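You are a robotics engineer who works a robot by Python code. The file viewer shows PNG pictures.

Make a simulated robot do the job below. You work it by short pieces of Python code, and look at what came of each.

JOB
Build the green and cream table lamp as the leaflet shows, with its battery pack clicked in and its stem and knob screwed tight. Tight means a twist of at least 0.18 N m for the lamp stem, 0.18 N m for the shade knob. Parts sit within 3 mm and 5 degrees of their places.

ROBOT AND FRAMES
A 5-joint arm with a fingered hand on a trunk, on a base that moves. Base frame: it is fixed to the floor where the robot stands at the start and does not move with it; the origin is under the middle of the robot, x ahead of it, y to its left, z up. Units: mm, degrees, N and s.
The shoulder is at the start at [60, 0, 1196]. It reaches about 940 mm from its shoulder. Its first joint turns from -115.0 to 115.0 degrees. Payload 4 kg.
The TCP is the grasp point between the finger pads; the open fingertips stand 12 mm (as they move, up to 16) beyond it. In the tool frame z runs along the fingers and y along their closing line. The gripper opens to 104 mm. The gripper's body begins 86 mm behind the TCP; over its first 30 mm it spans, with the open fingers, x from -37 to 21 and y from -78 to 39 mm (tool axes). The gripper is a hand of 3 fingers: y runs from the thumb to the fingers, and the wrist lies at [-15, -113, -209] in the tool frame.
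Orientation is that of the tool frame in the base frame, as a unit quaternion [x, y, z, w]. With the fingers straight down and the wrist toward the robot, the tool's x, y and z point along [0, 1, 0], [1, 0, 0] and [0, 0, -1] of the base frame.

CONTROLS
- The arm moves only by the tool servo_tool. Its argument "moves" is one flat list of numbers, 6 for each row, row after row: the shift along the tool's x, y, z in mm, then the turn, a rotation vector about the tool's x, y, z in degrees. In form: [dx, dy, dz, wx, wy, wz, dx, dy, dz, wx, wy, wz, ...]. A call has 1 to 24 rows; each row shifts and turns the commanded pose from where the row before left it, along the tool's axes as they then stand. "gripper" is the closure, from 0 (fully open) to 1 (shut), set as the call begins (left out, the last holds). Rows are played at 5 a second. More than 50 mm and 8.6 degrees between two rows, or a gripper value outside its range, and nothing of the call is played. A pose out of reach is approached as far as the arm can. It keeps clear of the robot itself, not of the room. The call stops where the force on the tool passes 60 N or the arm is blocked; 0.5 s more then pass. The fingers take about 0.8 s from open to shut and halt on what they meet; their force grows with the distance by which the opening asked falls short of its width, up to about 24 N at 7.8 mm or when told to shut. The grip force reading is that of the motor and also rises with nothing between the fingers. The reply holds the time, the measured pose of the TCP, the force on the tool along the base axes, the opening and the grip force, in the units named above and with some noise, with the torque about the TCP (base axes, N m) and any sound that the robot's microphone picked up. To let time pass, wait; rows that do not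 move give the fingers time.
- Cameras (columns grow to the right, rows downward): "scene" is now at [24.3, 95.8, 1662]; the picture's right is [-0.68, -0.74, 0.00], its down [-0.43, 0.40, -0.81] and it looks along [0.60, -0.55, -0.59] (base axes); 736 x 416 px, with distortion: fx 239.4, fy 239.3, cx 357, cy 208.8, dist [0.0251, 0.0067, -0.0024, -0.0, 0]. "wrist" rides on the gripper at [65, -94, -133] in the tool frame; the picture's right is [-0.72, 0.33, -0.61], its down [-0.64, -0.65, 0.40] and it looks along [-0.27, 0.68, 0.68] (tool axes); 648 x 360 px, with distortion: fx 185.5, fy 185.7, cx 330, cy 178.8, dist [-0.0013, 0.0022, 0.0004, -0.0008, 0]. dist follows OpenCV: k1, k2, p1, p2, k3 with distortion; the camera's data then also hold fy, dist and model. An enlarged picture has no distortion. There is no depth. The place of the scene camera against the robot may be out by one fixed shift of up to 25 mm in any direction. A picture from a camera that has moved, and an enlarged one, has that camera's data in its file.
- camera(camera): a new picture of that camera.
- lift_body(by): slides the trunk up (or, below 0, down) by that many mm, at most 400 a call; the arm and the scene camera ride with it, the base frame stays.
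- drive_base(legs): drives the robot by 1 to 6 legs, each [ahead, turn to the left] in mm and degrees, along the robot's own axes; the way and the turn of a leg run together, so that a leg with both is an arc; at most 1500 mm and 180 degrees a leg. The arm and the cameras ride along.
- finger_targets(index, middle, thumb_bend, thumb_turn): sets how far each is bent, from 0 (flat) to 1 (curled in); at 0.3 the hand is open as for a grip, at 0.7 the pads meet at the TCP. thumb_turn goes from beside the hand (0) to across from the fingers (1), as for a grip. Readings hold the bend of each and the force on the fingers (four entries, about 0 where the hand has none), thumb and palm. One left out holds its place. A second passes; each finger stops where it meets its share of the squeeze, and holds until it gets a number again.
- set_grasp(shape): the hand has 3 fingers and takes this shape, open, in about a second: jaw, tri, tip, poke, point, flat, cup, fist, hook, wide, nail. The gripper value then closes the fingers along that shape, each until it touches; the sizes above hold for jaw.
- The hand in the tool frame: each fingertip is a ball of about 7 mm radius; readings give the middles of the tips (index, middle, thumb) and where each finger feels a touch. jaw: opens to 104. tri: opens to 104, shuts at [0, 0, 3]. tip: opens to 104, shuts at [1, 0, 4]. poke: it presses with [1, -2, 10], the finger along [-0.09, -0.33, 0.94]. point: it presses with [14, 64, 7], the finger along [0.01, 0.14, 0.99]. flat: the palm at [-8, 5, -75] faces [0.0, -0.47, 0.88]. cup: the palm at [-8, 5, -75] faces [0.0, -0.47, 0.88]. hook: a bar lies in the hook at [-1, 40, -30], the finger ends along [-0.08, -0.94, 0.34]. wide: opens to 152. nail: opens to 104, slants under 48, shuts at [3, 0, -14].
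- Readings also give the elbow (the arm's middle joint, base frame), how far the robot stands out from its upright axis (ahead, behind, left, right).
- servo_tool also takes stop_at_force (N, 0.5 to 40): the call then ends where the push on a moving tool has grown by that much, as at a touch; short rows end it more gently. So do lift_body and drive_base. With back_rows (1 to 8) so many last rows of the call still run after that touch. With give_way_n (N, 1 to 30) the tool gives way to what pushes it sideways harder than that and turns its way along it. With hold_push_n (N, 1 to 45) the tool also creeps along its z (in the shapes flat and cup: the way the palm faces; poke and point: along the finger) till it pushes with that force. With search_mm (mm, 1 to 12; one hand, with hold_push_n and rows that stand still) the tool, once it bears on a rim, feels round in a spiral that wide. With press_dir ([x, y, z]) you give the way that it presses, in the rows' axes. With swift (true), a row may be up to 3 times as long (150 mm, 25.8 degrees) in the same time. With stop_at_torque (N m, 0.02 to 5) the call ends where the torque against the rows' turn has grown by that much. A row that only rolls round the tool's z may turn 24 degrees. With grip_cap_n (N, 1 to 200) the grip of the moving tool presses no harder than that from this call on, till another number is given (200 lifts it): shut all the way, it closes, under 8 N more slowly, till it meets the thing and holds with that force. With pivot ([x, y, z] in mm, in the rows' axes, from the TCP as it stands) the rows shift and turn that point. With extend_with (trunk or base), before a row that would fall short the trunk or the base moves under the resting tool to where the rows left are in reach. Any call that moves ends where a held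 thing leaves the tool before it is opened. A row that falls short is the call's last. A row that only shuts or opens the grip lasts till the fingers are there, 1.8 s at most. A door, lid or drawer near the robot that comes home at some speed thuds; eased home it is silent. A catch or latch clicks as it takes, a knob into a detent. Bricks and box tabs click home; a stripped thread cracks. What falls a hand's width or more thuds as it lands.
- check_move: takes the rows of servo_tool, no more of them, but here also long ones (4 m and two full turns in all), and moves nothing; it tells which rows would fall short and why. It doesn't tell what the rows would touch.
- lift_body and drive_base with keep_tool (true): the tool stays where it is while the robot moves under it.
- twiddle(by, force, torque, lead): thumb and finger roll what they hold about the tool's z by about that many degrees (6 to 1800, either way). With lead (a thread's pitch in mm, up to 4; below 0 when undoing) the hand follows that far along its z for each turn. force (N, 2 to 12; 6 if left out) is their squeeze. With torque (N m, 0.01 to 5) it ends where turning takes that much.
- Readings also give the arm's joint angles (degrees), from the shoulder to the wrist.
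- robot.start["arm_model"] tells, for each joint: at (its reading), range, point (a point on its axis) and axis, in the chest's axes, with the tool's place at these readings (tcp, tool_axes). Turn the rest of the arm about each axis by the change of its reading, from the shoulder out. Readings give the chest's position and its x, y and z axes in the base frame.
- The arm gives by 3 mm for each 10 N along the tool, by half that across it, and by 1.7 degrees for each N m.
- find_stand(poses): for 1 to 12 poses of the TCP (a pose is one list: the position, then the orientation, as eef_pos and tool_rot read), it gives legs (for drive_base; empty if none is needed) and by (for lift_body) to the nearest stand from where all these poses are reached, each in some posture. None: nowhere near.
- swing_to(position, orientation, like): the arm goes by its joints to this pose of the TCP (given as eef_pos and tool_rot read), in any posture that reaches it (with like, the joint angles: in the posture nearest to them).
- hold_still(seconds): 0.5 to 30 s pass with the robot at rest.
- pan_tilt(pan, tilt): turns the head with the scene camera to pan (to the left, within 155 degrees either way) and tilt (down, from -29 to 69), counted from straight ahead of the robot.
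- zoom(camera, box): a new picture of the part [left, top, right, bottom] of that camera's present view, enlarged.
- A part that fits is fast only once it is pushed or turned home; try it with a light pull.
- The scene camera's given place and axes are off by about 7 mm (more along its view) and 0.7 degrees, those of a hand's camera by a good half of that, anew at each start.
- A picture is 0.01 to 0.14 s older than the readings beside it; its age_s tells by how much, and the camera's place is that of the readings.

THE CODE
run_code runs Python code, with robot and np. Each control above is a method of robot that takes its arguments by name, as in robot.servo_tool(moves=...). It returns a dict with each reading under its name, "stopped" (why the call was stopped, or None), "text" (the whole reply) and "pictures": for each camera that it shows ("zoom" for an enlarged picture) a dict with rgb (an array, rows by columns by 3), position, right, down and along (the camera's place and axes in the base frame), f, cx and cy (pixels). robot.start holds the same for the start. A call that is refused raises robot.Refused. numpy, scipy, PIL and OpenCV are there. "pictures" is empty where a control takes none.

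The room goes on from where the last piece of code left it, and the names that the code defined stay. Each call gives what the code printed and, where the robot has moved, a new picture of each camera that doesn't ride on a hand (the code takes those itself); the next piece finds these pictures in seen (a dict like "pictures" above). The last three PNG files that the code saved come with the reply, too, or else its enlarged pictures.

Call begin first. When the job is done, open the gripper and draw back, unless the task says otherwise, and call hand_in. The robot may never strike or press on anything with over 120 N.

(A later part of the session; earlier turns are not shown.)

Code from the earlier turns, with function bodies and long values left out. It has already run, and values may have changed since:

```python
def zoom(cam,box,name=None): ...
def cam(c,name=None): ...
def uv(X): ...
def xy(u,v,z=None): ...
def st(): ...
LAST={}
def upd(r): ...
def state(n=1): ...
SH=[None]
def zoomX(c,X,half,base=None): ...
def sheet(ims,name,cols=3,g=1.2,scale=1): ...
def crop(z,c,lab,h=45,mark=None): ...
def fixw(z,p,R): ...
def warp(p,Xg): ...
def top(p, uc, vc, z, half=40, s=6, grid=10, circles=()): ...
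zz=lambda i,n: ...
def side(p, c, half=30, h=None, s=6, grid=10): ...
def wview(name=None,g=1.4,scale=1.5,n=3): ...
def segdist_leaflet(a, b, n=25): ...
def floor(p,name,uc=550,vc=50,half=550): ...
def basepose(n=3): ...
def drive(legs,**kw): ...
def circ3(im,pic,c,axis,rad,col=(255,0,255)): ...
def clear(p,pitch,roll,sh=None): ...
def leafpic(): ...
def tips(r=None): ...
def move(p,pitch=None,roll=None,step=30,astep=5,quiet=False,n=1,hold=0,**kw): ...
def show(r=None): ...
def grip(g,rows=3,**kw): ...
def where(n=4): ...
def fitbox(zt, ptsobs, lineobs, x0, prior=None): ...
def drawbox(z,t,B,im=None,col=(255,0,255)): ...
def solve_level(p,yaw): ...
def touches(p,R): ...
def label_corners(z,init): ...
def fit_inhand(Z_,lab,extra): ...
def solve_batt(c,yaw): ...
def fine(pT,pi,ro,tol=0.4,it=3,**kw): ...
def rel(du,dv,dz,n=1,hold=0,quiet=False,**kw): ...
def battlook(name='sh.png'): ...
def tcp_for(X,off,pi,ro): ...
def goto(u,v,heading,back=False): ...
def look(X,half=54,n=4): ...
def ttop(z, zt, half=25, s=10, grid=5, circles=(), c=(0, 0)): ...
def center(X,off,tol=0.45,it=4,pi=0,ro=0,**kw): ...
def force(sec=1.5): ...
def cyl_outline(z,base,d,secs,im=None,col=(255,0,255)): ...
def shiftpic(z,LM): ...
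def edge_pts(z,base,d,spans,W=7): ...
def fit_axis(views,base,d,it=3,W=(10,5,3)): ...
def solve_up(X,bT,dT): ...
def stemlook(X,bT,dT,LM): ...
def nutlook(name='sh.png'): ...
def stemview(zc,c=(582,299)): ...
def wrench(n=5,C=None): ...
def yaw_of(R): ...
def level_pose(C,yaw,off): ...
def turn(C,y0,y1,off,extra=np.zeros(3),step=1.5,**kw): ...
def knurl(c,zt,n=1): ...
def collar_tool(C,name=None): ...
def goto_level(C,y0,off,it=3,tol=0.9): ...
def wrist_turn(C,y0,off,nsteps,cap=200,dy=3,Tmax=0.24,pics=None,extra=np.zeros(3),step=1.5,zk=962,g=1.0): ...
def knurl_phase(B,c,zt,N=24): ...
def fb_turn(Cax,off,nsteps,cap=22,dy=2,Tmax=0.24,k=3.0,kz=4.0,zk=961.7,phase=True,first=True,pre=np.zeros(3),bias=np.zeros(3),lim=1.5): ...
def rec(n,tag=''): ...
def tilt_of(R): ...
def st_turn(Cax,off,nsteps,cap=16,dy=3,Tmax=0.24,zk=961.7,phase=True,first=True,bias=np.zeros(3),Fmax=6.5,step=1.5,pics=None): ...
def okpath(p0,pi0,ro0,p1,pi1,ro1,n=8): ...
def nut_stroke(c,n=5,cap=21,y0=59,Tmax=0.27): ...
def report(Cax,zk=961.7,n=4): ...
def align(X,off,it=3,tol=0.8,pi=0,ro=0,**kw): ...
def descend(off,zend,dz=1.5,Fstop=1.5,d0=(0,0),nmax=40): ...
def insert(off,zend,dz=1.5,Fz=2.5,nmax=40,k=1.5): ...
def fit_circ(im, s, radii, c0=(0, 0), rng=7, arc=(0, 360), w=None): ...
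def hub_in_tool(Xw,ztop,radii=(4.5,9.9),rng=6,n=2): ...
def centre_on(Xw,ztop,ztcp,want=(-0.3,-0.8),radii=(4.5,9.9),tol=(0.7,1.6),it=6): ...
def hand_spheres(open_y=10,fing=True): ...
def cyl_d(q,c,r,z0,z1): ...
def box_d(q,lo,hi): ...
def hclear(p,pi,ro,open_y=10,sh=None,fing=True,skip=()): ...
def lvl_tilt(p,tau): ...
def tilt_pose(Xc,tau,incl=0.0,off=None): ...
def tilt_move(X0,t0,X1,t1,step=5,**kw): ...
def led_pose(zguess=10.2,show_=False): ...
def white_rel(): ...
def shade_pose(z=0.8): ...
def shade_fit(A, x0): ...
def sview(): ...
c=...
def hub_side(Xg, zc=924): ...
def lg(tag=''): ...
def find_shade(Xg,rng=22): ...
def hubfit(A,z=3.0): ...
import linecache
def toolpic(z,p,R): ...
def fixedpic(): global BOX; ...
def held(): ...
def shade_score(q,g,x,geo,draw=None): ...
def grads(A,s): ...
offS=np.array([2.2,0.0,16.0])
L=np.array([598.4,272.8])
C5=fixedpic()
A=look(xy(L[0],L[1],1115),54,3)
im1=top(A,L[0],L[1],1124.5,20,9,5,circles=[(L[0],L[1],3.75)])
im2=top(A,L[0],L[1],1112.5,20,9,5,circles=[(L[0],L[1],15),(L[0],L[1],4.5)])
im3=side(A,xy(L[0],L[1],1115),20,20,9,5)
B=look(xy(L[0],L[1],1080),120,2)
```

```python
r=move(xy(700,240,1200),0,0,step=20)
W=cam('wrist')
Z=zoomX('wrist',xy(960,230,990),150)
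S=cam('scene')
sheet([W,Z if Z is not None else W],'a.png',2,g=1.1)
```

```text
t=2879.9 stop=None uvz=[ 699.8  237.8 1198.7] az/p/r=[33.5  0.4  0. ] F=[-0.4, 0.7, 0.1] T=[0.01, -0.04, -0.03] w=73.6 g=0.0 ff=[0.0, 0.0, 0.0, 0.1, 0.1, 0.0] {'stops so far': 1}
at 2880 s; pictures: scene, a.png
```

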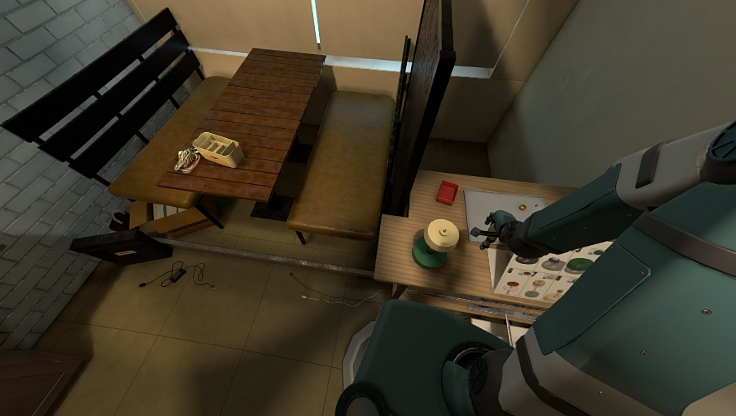

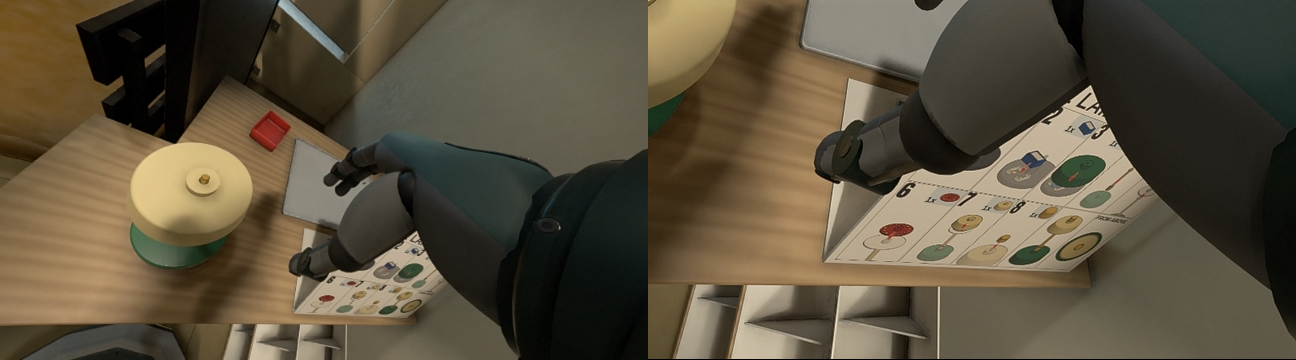

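```python
Z1=zoom('wrist',[345,275,425,320]); Z2=zoom('scene',[520,268,600,313])
r=move(xy(672,275,1190),0,0,step=20)
drive([[120,0]]); drive([[100,0]])
sheet([Z1,Z2],'a.png',2,g=1.2)
```

```text
t=2881.4 stop=None uvz=[ 672.7  275.1 1189.4] az/p/r=[38.7  0.  -0.2] F=[-0.2, -0.2, -0.3] T=[0.03, 0.04, 0.04] w=73.7 g=0.1 ff=[0.0, 0.0, 0.1, 0.0, 0.0, 0.0] {'stops so far': 1}
drive None 1.5s [ 593.   -87.4 1464. ] 74.3 sh [ 609.3  -29.6 1464. ] {'stops so far': 1}
drive None 1.5s [ 620.5    8.5 1462.9] 74.3 sh [ 636.8   66.3 1462.9] {'stops so far': 1}
at 2888 s; pictures: scene, a.png
```

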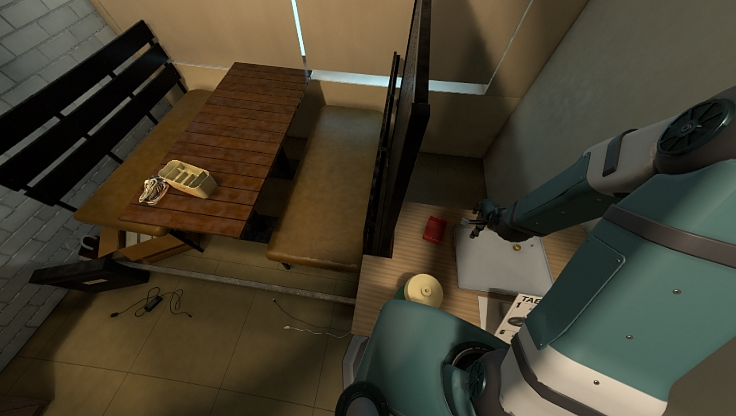

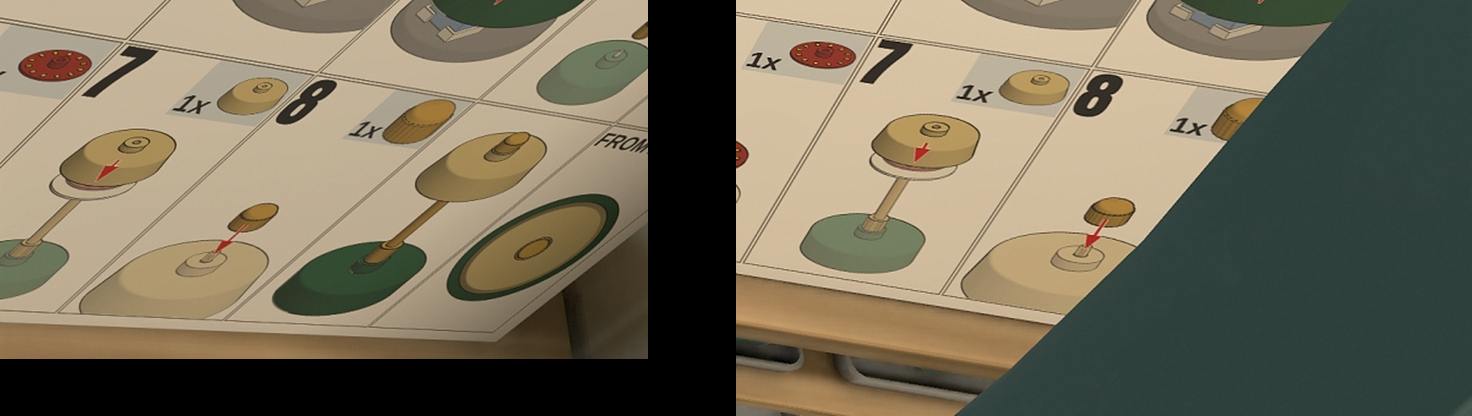

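```python
K=np.array([1032.7,571.8]); print(uv(SH[0]))
for dz in (0,40,80):
  for z in (1000,940,898):
    print(dz,z,[ (pi,None if (c:=clear(xy(K[0],K[1],z),pi,0,SH[0]+[0,0,dz])) is None else round(c)) for pi in (-10,-5,0,5,10)])
```

```text
[ 636.8   66.3 1462.9]
0 1000 [(-10, 169), (-5, 154), (0, 137), (5, 121), (10, 105)]
0 940 [(-10, 131), (-5, 123), (0, 113), (5, 100), (10, 86)]
0 898 [(-10, 102), (-5, 94), (0, 85), (5, 75), (10, 63)]
40 1000 [(-10, 169), (-5, 154), (0, 137), (5, 121), (10, 105)]
40 940 [(-10, 128), (-5, 121), (0, 112), (5, 99), (10, 86)]
40 898 [(-10, 94), (-5, 89), (0, 81), (5, 71), (10, 59)]
80 1000 [(-10, 169), (-5, 154), (0, 137), (5, 121), (10, 105)]
80 940 [(-10, 121), (-5, 116), (0, 108), (5, 97), (10, 83)]
80 898 [(-10, None), (-5, None), (0, 70), (5, 62), (10, 51)]
at 2888 s; pictures: none, as the robot has not moved
```

```python
r=move(xy(850,530,1120),0,0,step=25)
r=move(xy(K[0]-25,K[1],1000),0,0,step=25)
A=look(xy(*K,900),54,2)
r=move(xy(K[0],K[1],935),0,0,step=12,stop_at_force=4)
B=look(xy(*K,900),54,3)
sheet([A,B],'a.png',2,g=1.3)
sheet([top(A,*K,902.5,22,9,5,circles=[(*K,13)]),top(B,*K,902.5,22,9,5,circles=[(*K,13)]),top(B,*K,898,22,9,5,circles=[(*K,13)]),side(B,xy(*K,895),22,22,9,5)],'b.png',4,g=1.3)
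```

```text
t=2889.7 stop=None uvz=[ 848.2  528.7 1119.5] az/p/r=[27.2 -0.2  0.1] F=[0.6, 0.2, -1.0] T=[0.03, 0.01, 0.01] w=73.7 g=0.0 ff=[0.0, 0.1, 0.0, 0.0, 0.0, 0.1] {'stops so far': 1}
t=2892.7 stop=None uvz=[1007.9  573.4  999.9] az/p/r=[15.9 -0.1 -0.2] F=[-1.1, 0.6, -0.3] T=[0.05, -0.01, -0.01] w=73.7 g=0.1 ff=[0.0, 0.1, 0.0, 0.0, 0.0, 0.0] {'stops so far': 1}
t=2897.5 stop=None uvz=[1032.6  571.5  934.8] az/p/r=[14.   0.   0.2] F=[-0.1, -0.2, -0.1] T=[-0.02, 0.01, 0.01] w=73.7 g=0.0 ff=[0.0, 0.0, 0.0, 0.1, 0.0, 0.0] {'stops so far': 1}
at 2899 s; pictures: scene, a.png, b.png
```

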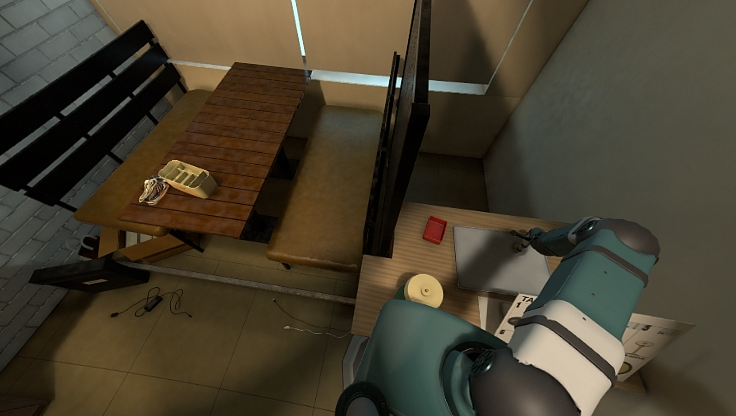

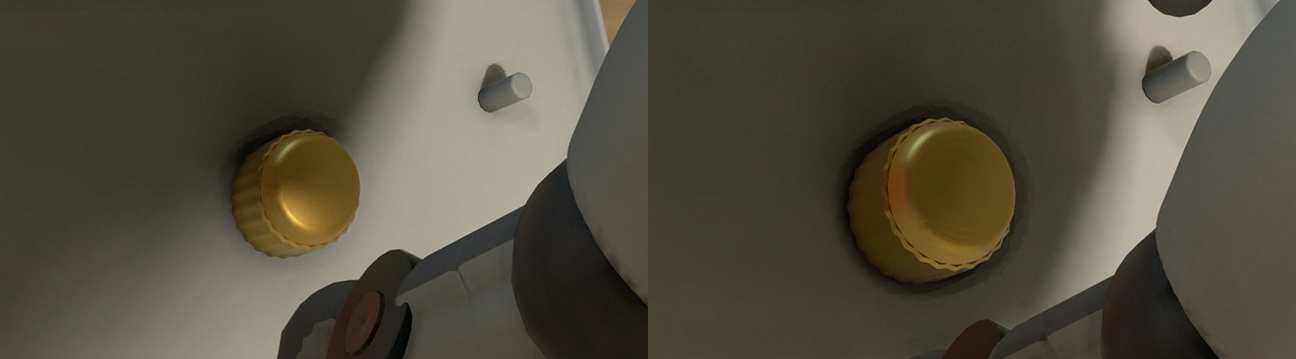

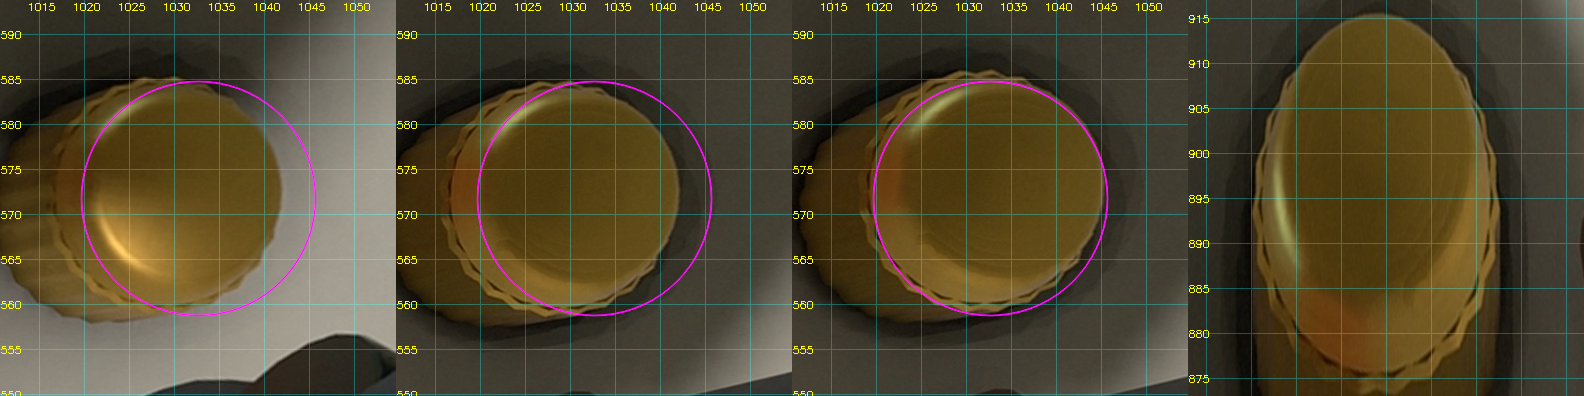

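```python
def ray_z(P,u_,v_,z):
    d=np.array(P['along'])+np.array(P['right'])*(u_-P['cx'])/P['f']+np.array(P['down'])*(v_-P['cy'])/P['f']; o=np.array(P['position']); return uv(o+d*(z-o[2])/d[2])
print('peg',ray_z(B,510,88,884),ray_z(A,492,98,884))
def knob_fit(A,c,zk):
    ph=knurl_phase(A,tuple(c),zk); return np.array(ph[2]),ph
print(knob_fit(B,(1031.5,572.7),898))
r=upd(robot.set_grasp(shape='tip')); grip(0.6,rows=4,grip_cap_n=7); print(LAST['fingertips'],LAST['width']); print(tips())
B2=look(xy(*K,900),54,3); K,ph=knob_fit(B2,(1031.5,572.7),898); print(K,ph)
sheet([top(B2,*K,898,22,9,5,circles=[(*K,13)]),B2],'b.png',2,g=1.3)
```

```text
peg [1100.   594.5  884. ] [1099.7  594.9  884. ]
(array([1031.6,  571.9]), (-5.7, 1.3, [1031.6, 571.9]))
t=2901.9 stop=None uvz=[1032.6  571.7  935.1] az/p/r=[14.1  0.2  0.2] F=[0.0, 0.0, 0.5] T=[-0.02, -0.03, 0.0] w=40.7 g=0.1 ff=[0.0, 0.0, 0.0, 0.0, 0.2, 0.1] {'mean force': [0.12, 0.05, 0.04], 'stops so far': 1}
[[-0.2, 27.1, 3.3], [-9.1, -3.5, -46.3], [-0.4, -28.4, 3.5]] 40.7
[[1050.   592.5  931.9]
 [1037.3  563.   981.4]
 [1014.8  549.6  931.5]]
[1031.8  572.8] (-6.2, 0.1, [1031.8, 572.8])
at 2903 s; pictures: scene, b.png
```

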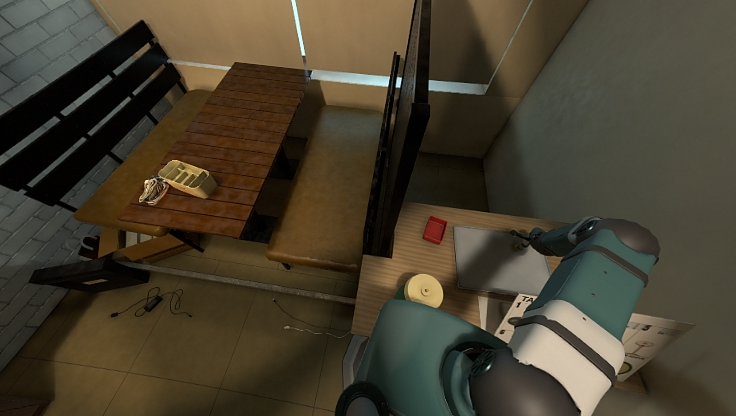

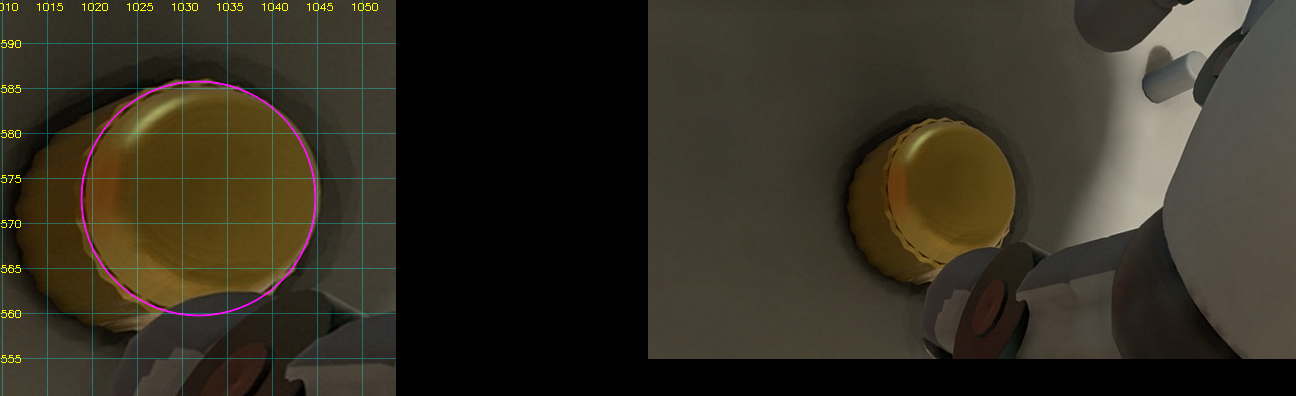

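```python
K=np.array([1031.5,572.7])
offK=np.array([1.7,-0.5,3.4])
r=move(tcp_for(xy(*K,904),offK,0,0),0,0,step=6,stop_at_force=3)
p,R=align(xy(*K,894.8),offK,tol=0.8,it=3)
B3=look(xy(*K,898),54,3); p,R=B3['pR']; q=R.T@(xy(*K,898)-p); print(q,force(0.5))
sheet([ttop(B3,q[2],26,7,5,circles=[(q[0],q[1],13.3)]),B3],'b.png',2,g=1.4)
```

```text
t=2905.6 stop=None uvz=[1032.7  572.8  909.1] az/p/r=[14.1  0.   0.2] F=[-0.9, -0.2, 0.1] T=[-0.01, 0.0, -0.03] w=40.7 g=0.0 ff=[0.0, 0.0, 0.0, 0.0, 0.0, 0.0] {'stops so far': 1}
at [1031.5  572.4  894.8] [14.1  0.1  0.3]
[ 1.9 -0.2  0.2] [ 0.  -0.2  0.1]
at 2914 s; pictures: scene, b.png
```

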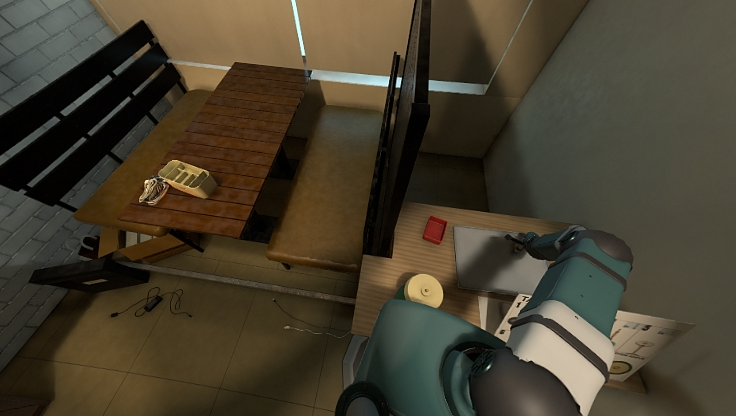

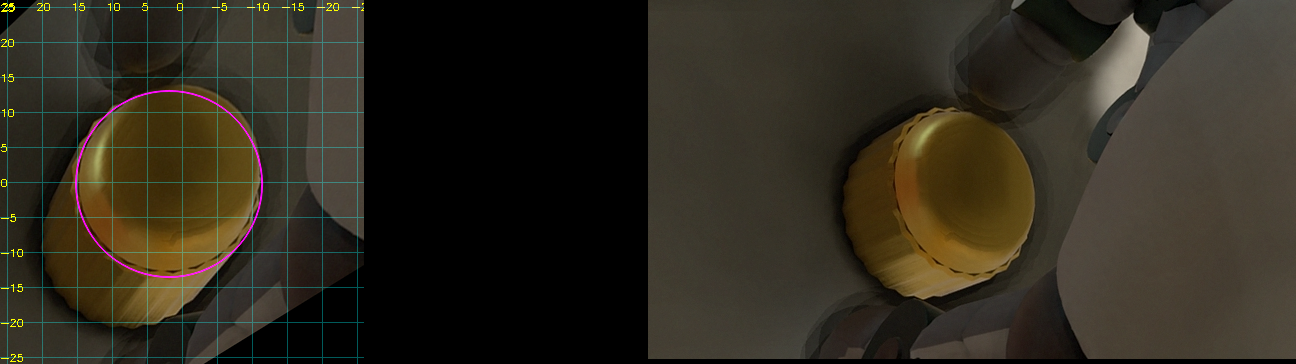

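```python
r=upd(robot.servo_tool(moves=[0.]*6*10,gripper=1.0,grip_cap_n=6)); show(r)
T=[];Tp=[]
for k in range(4):
    r=upd(robot.hold_still(seconds=0.5)); T.append([r['touch'][0],r['touch'][2]]); Tp.append([r['fingertips'][0],r['fingertips'][2]])
print(np.mean(T,0),np.mean(Tp,0))
B4=look(xy(*K,898),54,1)
for k in range(4):
    r=rel(0,0,3,n=2,quiet=True); F=force(0.5); print(F,LAST['finger forces'],LAST['width'],LAST.get('touch'),r['stopped'])
p,R=state(1); B5=look(p,54,1)
sheet([ttop(B4,0.2,26,7,5,circles=[(1.9,-0.2,13.3)]),ttop(B5,0.2,26,7,5,circles=[(1.9,-0.2,13.3)]),B5],'b.png',3,g=1.4)
```

```text
t=2916.8 stop=None uvz=[1033.1  571.6  898. ] az/p/r=[14.1  0.1  0.3] F=[0.1, 0.4, 0.0] T=[-0.01, 0.0, -0.01] w=21.9 g=6.3 ff=[5.5, 0.0, 0.0, 0.0, 5.4, 0.1] {'mean force': [0.01, -0.07, -0.05], 'touch': [[0.4, 11.9, 3.7], None, [0.7, -13.7, 2.7]], 'stops so far': 1}
[[  0.2  11.9   4.2]
 [ -0.4 -13.9   2.9]] [[ -0.1  17.    4.5]
 [  0.3 -20.1   2.9]]
[-0.1  0.4 -1. ] [5.5, 0.1, 0.0, 0.0, 5.3, 0.1] 21.9 [[-0.1, 12.2, 4.3], None, [0.0, -13.9, 2.9]] None
[ 0.3 -0.5 -0.7] [5.5, 0.0, 0.0, 0.1, 5.5, 0.0] 21.9 [[-0.1, 11.7, 4.4], None, [-0.2, -13.8, 2.7]] None
[ 0.1  0.2 -0.5] [5.5, 0.0, 0.0, 0.1, 5.4, 0.1] 21.9 [[0.5, 12.5, 3.6], None, [0.1, -13.5, 3.5]] None
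[-0.4 -0.  -0.7] [5.5, 0.0, 0.0, 0.1, 5.3, 0.1] 21.9 [[-0.3, 12.2, 4.0], None, [-0.1, -14.2, 3.5]] None
at 2927 s; pictures: scene, b.png
```

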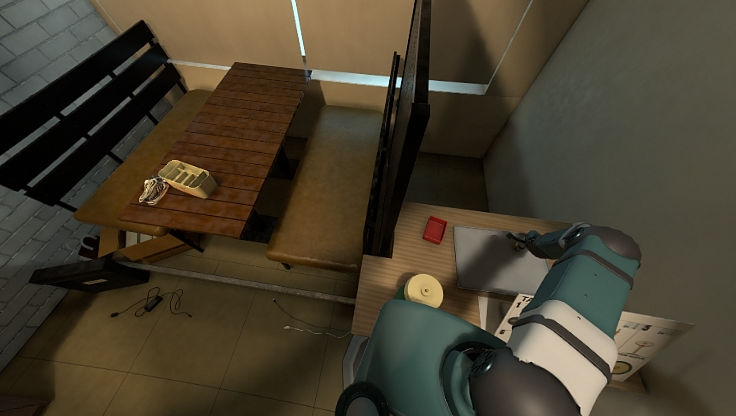

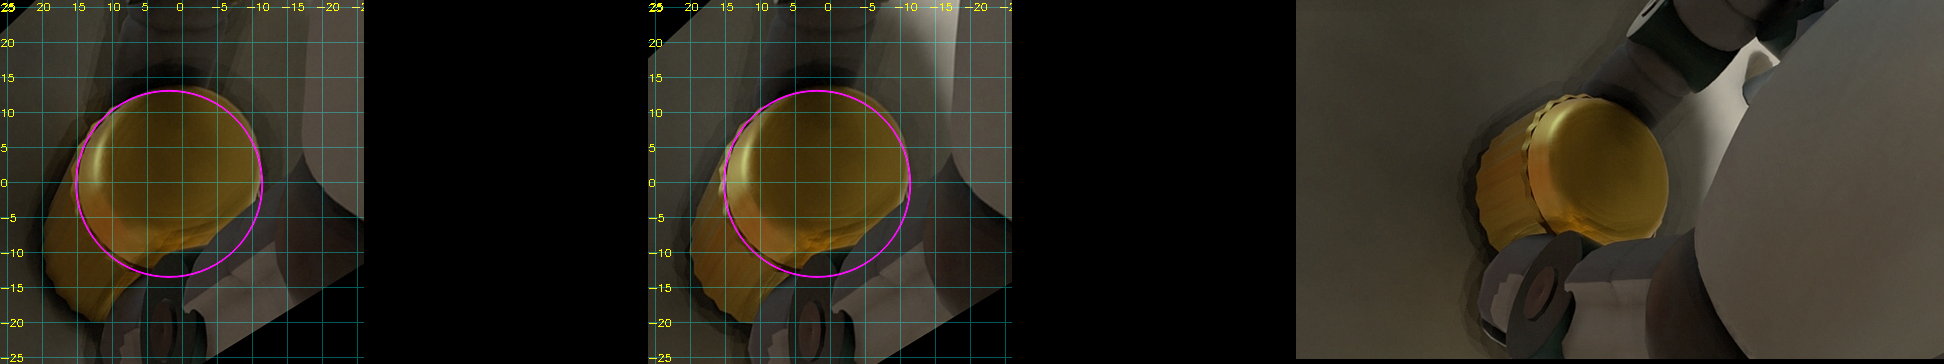

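```python
def heldK():
    F=force(0.5); ff=LAST['finger forces']; ok=ff[0]>3 and ff[4]>3 and LAST['width']>19
    print('held',ok,F,ff,LAST['width'],LAST.get('touch')); return ok
r=upd(robot.servo_tool(moves=[0.]*6*3,gripper=1.0,grip_cap_n=7))
for d in [(-12,0,2),(12,0,0),(0,12,0),(0,-12,0),(0,0,8),(0,0,-8)]: rel(*d,n=1,quiet=True)
ok=heldK(); p,R=state(1); B6=look(p,54,1)
if ok:
    r=move(xy(1020,568,925),0,0,step=8); r=move(xy(860,555,930),0,0,step=10); ok=heldK()
if ok:
    print(clear(xy(830,449,930),0,0,SH[0]+xy(-30,-106,0))); drive([[-110,0]]); ok=heldK()
if ok:
    r=move(xy(835,555,935),0,0,step=10); print(clear(xy(805,449,935),0,0,SH[0]+xy(-30,-106,0))); drive([[-110,0]]); ok=heldK()
p,R=state(1); B7=look(p,54,1)
sheet([ttop(B,0.2,26,7,5,circles=[(1.9,-0.2,13.3)]) for B in (B5,B6,B7)],'b.png',3,g=1.4)
```

```text
held True [-0.1 -0.1 -0.7] [6.3, 0.0, 0.1, 0.0, 6.2, 0.1] 23.4 [[0.3, 12.0, 4.3], None, [0.1, -15.2, 3.6]]
t=2937.9 stop=None uvz=[1018.8  568.8  926.8] az/p/r=[14.9 -0.2 -0.1] F=[-0.5, 0.1, -0.8] T=[0.03, -0.02, 0.0] w=23.4 g=7.2 ff=[6.3, 0.1, 0.0, 0.0, 6.3, 0.0] {'touch': [[0.0, 11.8, 4.5], None, [-0.9, -13.6, 2.8]], 'stops so far': 1}
t=2942.1 stop=None uvz=[858.9 554.3 930.3] az/p/r=[27.5  0.2  0.1] F=[-0.2, 0.0, -0.2] T=[0.03, -0.02, 0.02] w=22.2 g=7.1 ff=[6.3, 0.1, 0.1, 0.0, 6.3, 0.0] {'touch': [[-0.3, 11.8, 2.9], None, [0.8, -14.5, 3.1]], 'stops so far': 1}
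held True [ 0.2  0.3 -0.6] [6.3, 0.1, 0.0, 0.0, 6.3, 0.0] 22.2 [[-0.4, 11.7, 4.1], None, [-0.3, -14.3, 3.2]]
26.126905937220002
drive None 1.6s [ 589.8  -98.  1464.1] 74.3 sh [ 606.   -40.2 1464.1] {'touch': [[-0.3, 12.0, 3.8], None, [-0.5, -14.6, 2.5]], 'stops so far': 1}
held True [-0.3 -0.2 -0.5] [6.0, 0.0, 0.0, 0.1, 6.0, 0.0] 22.1 [[-0.1, 11.6, 4.2], None, [-0.7, -14.1, 3.3]]
t=2949.4 stop=None uvz=[834.7 555.6 934.3] az/p/r=[31.1 -0.2 -0. ] F=[0.2, 0.0, -1.2] T=[0.0, -0.01, 0.0] w=22.1 g=7.0 ff=[6.1, 0.0, 0.0, 0.0, 6.0, 0.0] {'touch': [[-0.1, 12.1, 3.6], None, [-0.9, -12.8, 2.9]], 'stops so far': 1}
40.13772709954681
drive None 1.3s [ 560.2 -203.  1464.2] 74.3 sh [ 576.5 -145.2 1464.2] {'touch': [[0.3, 11.6, 3.9], None, [0.3, -13.7, 3.3]], 'stops so far': 1}
held True [ 0.   0.3 -0.6] [5.9, 0.0, 0.0, 0.0, 5.9, 0.0] 22.1 [[0.4, 12.4, 4.7], None, [0.6, -13.0, 2.8]]
at 2954 s; pictures: scene, b.png
```

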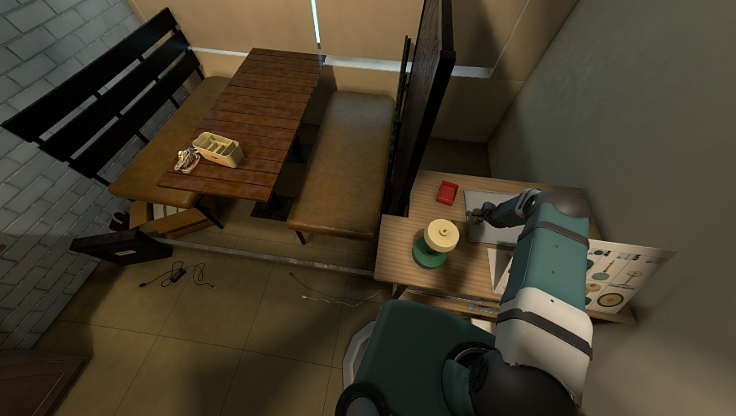

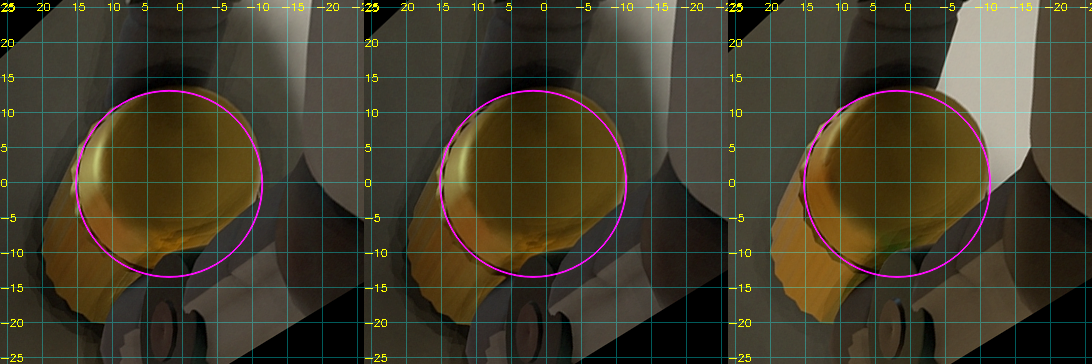

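```python
offK=np.array([2.0,-0.1,14.0])
for P in [(745,400,1000),(725,350,1160),(625,285,1160)]:
    r=move(xy(*P),0,0,step=10,quiet=True); ok=heldK()
    if not ok or r['stopped']: break
if ok:
    A=look(xy(*L,1120),54,3)
    p,R=align(xy(*L,1140),offK,tol=1.0,it=2)
    B=look(xy(*L,1120),54,3)
    sheet([top(A,*L,1124,18,10,5,circles=[(*L,3.1)]),top(A,*L,1112.5,18,10,5,circles=[(*L,4.5),(*L,15)]),top(B,*L,1124,18,10,5,circles=[(*L,3.1)]),top(B,*L,1112.5,18,10,5,circles=[(*L,4.5),(*L,15)])],'a.png',4,g=1.2)
    sheet([B],'b.png',1,g=1.3)
```

```text
held True [ 0.5  0.2 -0.5] [5.9, 0.0, 0.1, 0.0, 6.0, 0.0] 22.1 [[-0.3, 11.7, 3.7], None, [-0.1, -13.3, 2.2]]
held True [-0.4 -0.2 -0.5] [6.0, 0.0, 0.0, 0.1, 6.0, 0.0] 22.1 [[0.0, 11.4, 3.8], None, [0.1, -14.5, 3.7]]
held True [ 0.2 -0.3 -0.7] [6.0, 0.1, 0.1, 0.0, 6.0, 0.1] 22.1 [[-0.7, 11.2, 4.2], None, [0.0, -13.3, 2.5]]
at [ 598.3  272.3 1140.1] [48.3  0.1 -0.2]
at 2978 s; pictures: scene, a.png, b.png
```

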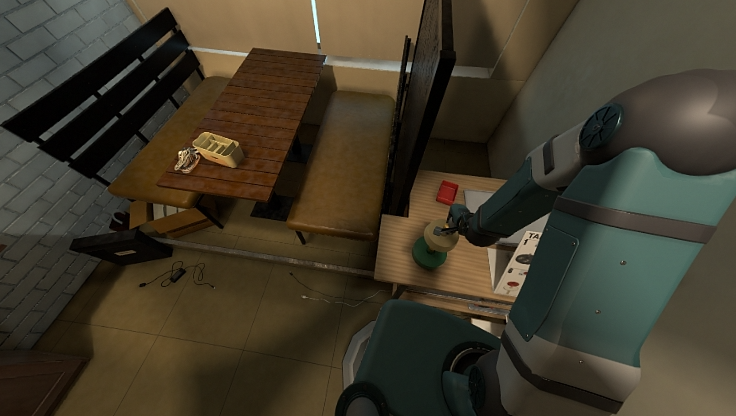

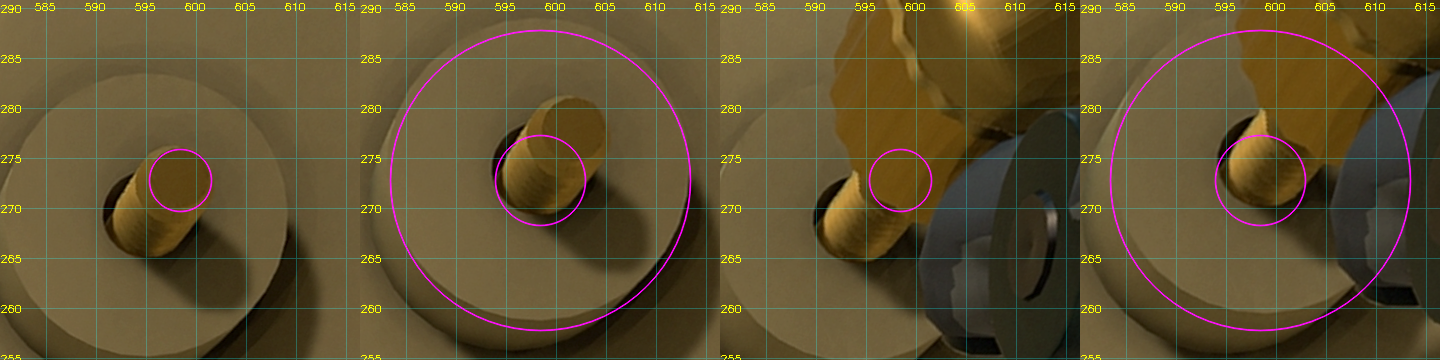

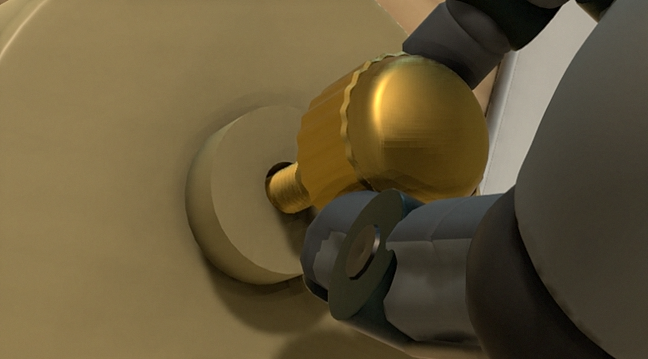

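```python
L=np.array([598.6,273.6])
r=move(tcp_for(xy(*L,1128),offK,0,0),0,0,step=3,stop_at_force=2)
def nudge(Lt,off,tol=0.7,it=5):
    for k in range(it):
        p,R=state(2); q=uv(p+R@off); e=np.array(Lt)-q[:2]; print(q)
        if np.abs(e).max()<tol: break
        rel(e[0]*0.6,e[1]*0.6,0,n=1,quiet=True)
nudge(L,offK)
q,F=insert(offK,1112,dz=1.0,Fz=1.5,nmax=16)
B=look(xy(*L,1122),54,2); p,R=B['pR']
sheet([ttop(B,0.2,26,7,5,circles=[(1.9,-0.2,13.3)]),B],'b.png',2,g=1.3)
```

```text
t=2979.7 stop=None uvz=[ 600.9  272.6 1142.1] az/p/r=[48. -0.  0.] F=[0.2, -0.6, -1.0] T=[0.01, -0.02, -0.02] w=22.9 g=6.8 ff=[6.3, 0.0, 0.1, 0.0, 6.1, 0.0] {'touch': [[-0.3, 11.6, 3.9], None, [0.1, -13.5, 3.0]], 'stops so far': 1}
[ 598.4  272.7 1128.3]
[ 598.5  272.7 1128.3]
[ 599.1  275.6 1127.4]
[ 598.7  274.2 1127.3]
[ 599.2  273.4 1126.2] [-0.1  0.4 -0.6] [5.9, 0.0, 0.0, 0.1, 6.1, 0.0] None 
[ 599.2  273.4 1125.9] [ 0.1 -0.1 -0.3] [6.2, 0.0, 0.0, 0.0, 6.3, 0.1] None 
[ 599.2  275.1 1125.4] [-0.1 -0.2 -0.8] [6.2, 0.0, 0.0, 0.0, 6.2, 0.1] None 
[ 599.1  273.9 1123.4] [-0.  -0.3 -0.5] [6.2, 0.1, 0.1, 0.0, 6.2, 0.0] None 
[ 599.1  273.7 1123.4] [ 0.4 -0.1 -0.4] [6.0, 0.1, 0.1, 0.0, 6.0, 0.1] None 
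[ 599.1  274.2 1123.6] [-0.2 -0.2 -0.5] [6.0, 0.1, 0.0, 0.0, 6.0, 0.1] None 
[ 599.5  273.5 1120.9] [-0.2  0.1 -0.5] [6.0, 0.0, 0.0, 0.1, 6.0, 0.1] None 
[ 599.2  275.1 1120.8] [-0.1  0.1 -0.6] [5.9, 0.1, 0.0, 0.0, 6.0, 0.0] None 
[ 598.7  273.2 1119. ] [ 0.2  0.4 -1. ] [6.0, 0.0, 0.0, 0.1, 5.8, 0.0] None 
[ 598.9  274.4 1118. ] [ 0.2  0.3 -1.6] [5.8, 0.0, 0.0, 0.0, 6.1, 0.0] None 
[ 598.9  274.5 1117.7] [-0.  -0.5 -0.8] [5.8, 0.1, 0.1, 0.0, 6.2, 0.0] None 
[ 598.6  273.9 1117.5] [-0.1 -0.7  1.1] [6.2, 0.0, 0.1, 0.1, 6.4, 0.0] None 
[ 598.6  273.9 1117.4] [-0.  -0.2  1.8] [6.3, 0.0, 0.0, 0.1, 6.3, 0.0] None 
[ 598.5  273.8 1117.4] [ 0.1 -0.6  1.7] [6.4, 0.1, 0.0, 0.0, 6.3, 0.1] None
at 3008 s; pictures: scene, b.png
```

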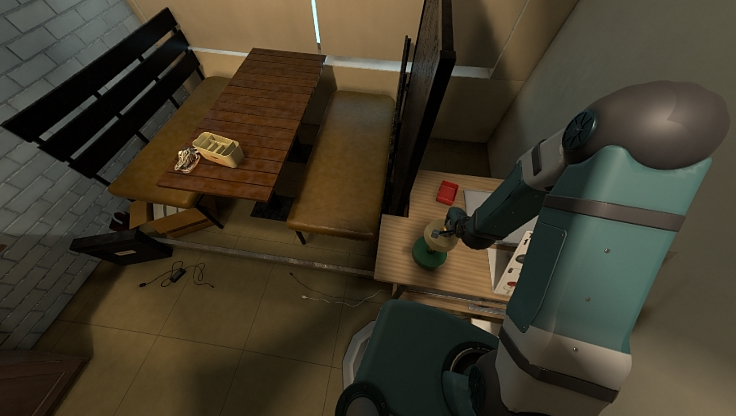

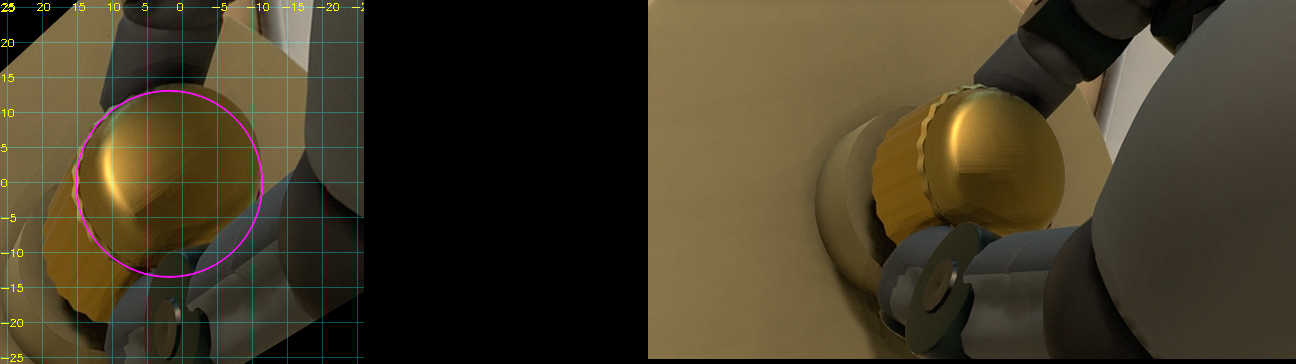

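```python
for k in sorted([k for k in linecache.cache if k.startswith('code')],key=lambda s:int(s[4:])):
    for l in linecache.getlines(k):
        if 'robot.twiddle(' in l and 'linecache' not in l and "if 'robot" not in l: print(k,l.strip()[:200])
def kpic(zk,tag=''):
    B=look(xy(*L,zk-4),54,2); p,R=B['pR']
    try: ph=knurl_phase(B,tuple(L),zk)
    except Exception as e: ph=None
    print(tag,'tcp',uv(p),ph); return B
B0=kpic(1131.2)
r=upd(robot.twiddle(by=90,force=5,lead=1.25)); print(r['text'][:900]); print(force(0.5))
B1=kpic(1131)
sheet([B0,B1],'b.png',2,g=1.3)
```

```text
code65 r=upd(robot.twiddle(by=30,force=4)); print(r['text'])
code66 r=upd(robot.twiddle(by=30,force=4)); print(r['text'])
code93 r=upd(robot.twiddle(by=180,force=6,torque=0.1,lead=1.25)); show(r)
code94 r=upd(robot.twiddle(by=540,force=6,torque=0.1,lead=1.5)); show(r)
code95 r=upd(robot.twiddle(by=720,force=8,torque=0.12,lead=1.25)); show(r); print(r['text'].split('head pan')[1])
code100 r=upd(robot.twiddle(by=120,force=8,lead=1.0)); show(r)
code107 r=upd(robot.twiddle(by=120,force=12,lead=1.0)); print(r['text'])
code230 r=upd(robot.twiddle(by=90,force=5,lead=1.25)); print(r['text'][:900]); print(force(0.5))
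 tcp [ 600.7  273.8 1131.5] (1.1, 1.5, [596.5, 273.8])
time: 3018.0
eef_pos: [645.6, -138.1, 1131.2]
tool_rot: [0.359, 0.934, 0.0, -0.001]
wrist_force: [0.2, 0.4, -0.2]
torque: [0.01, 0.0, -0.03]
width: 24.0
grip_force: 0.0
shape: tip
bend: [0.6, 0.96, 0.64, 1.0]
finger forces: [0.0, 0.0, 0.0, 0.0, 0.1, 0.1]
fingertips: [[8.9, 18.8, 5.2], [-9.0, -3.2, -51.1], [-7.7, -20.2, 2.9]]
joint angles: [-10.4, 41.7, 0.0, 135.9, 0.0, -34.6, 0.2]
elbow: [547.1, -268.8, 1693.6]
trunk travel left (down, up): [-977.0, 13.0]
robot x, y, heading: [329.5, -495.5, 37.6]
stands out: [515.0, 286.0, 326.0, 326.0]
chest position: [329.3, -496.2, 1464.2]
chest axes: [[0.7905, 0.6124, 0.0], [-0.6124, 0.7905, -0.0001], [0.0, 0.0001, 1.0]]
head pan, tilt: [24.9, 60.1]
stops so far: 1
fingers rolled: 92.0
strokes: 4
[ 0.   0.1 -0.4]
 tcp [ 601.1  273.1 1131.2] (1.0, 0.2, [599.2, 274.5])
at 3020 s; pictures: scene, b.png
```

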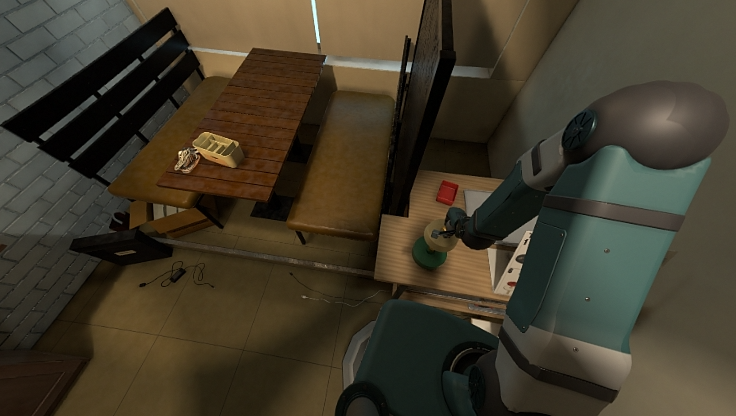

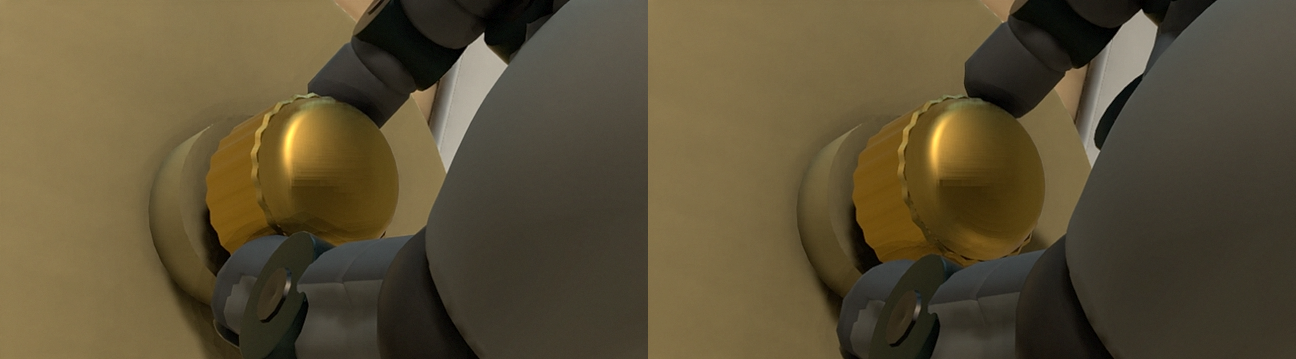

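```python
def tw(by,f=5,lead=1.25,**kw):
    r=upd(robot.twiddle(by=by,force=f,lead=lead,**kw)); print(r['text'].split('stops so far')[1].replace('\n',' | '),'stopped',r['stopped'],uv(np.array(r['eef_pos'])),r['wrist_force'],r.get('heard','')); return r
def ksides(Bs):
    return [side(B,xy(*L,1120),20,22,8,5) for B in Bs]
r=tw(540)
B2=kpic(1129.3)
sheet([B1,B2],'b.png',2,g=1.3); sheet(ksides([B0,B1,B2]),'a.png',3,g=1.3)
```

```text
: 1 | fingers rolled: 538.0 | strokes: 15 stopped None [ 600.3  273.  1128. ] [0.0, -0.4, 0.4] 
 tcp [ 600.3  273.1 1128. ] (-6.6, 0.2, [597.3, 272.4])
at 3053 s; pictures: scene, b.png, a.png
```

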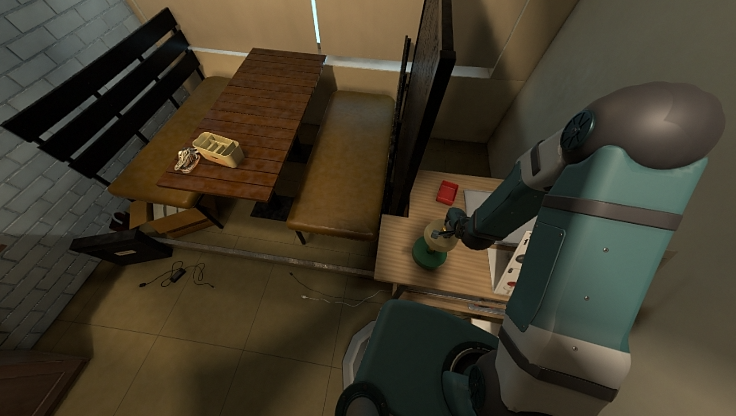

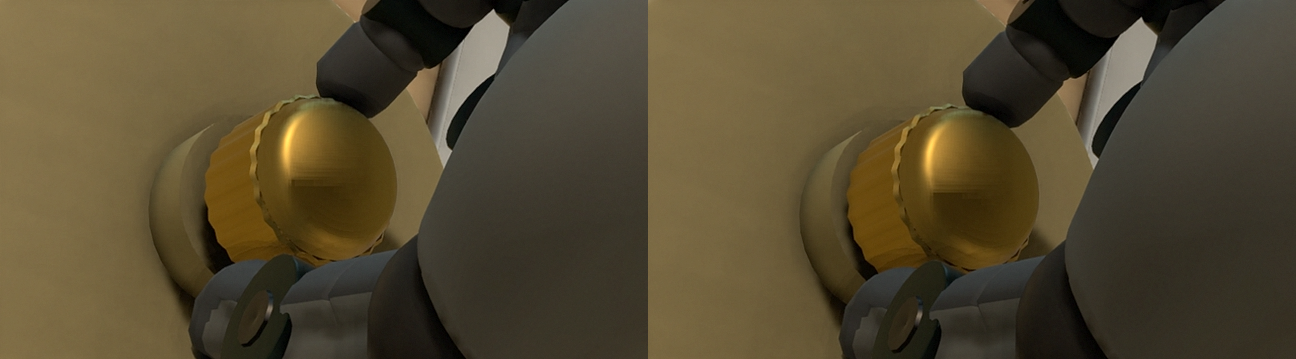

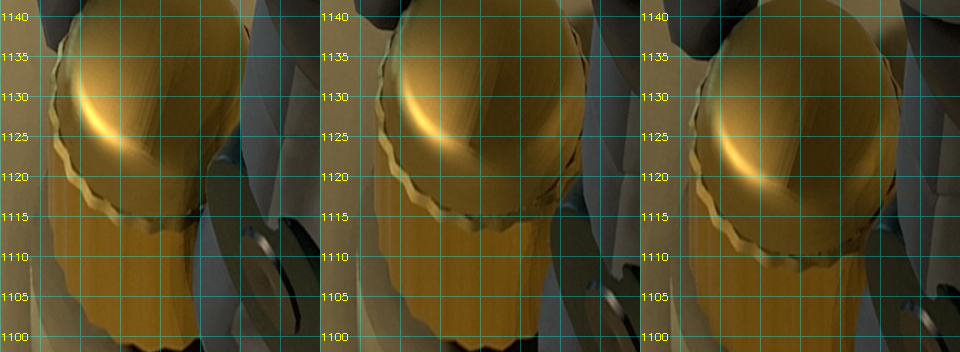

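```python
r=tw(540,f=6)
B3=kpic(1127.3)
sheet([B2,B3],'b.png',2,g=1.3)
```

```text
: 1 | fingers rolled: 487.0 | strokes: 12 | stopped: the wrist has no room to roll stopped the wrist has no room to roll [ 599.7  273.3 1125.7] [-0.4, -0.1, 0.4] 
 tcp [ 599.6  273.4 1125.7] (0.7, 2.1, [596.1, 271.8])
at 3087 s; pictures: scene, b.png
```

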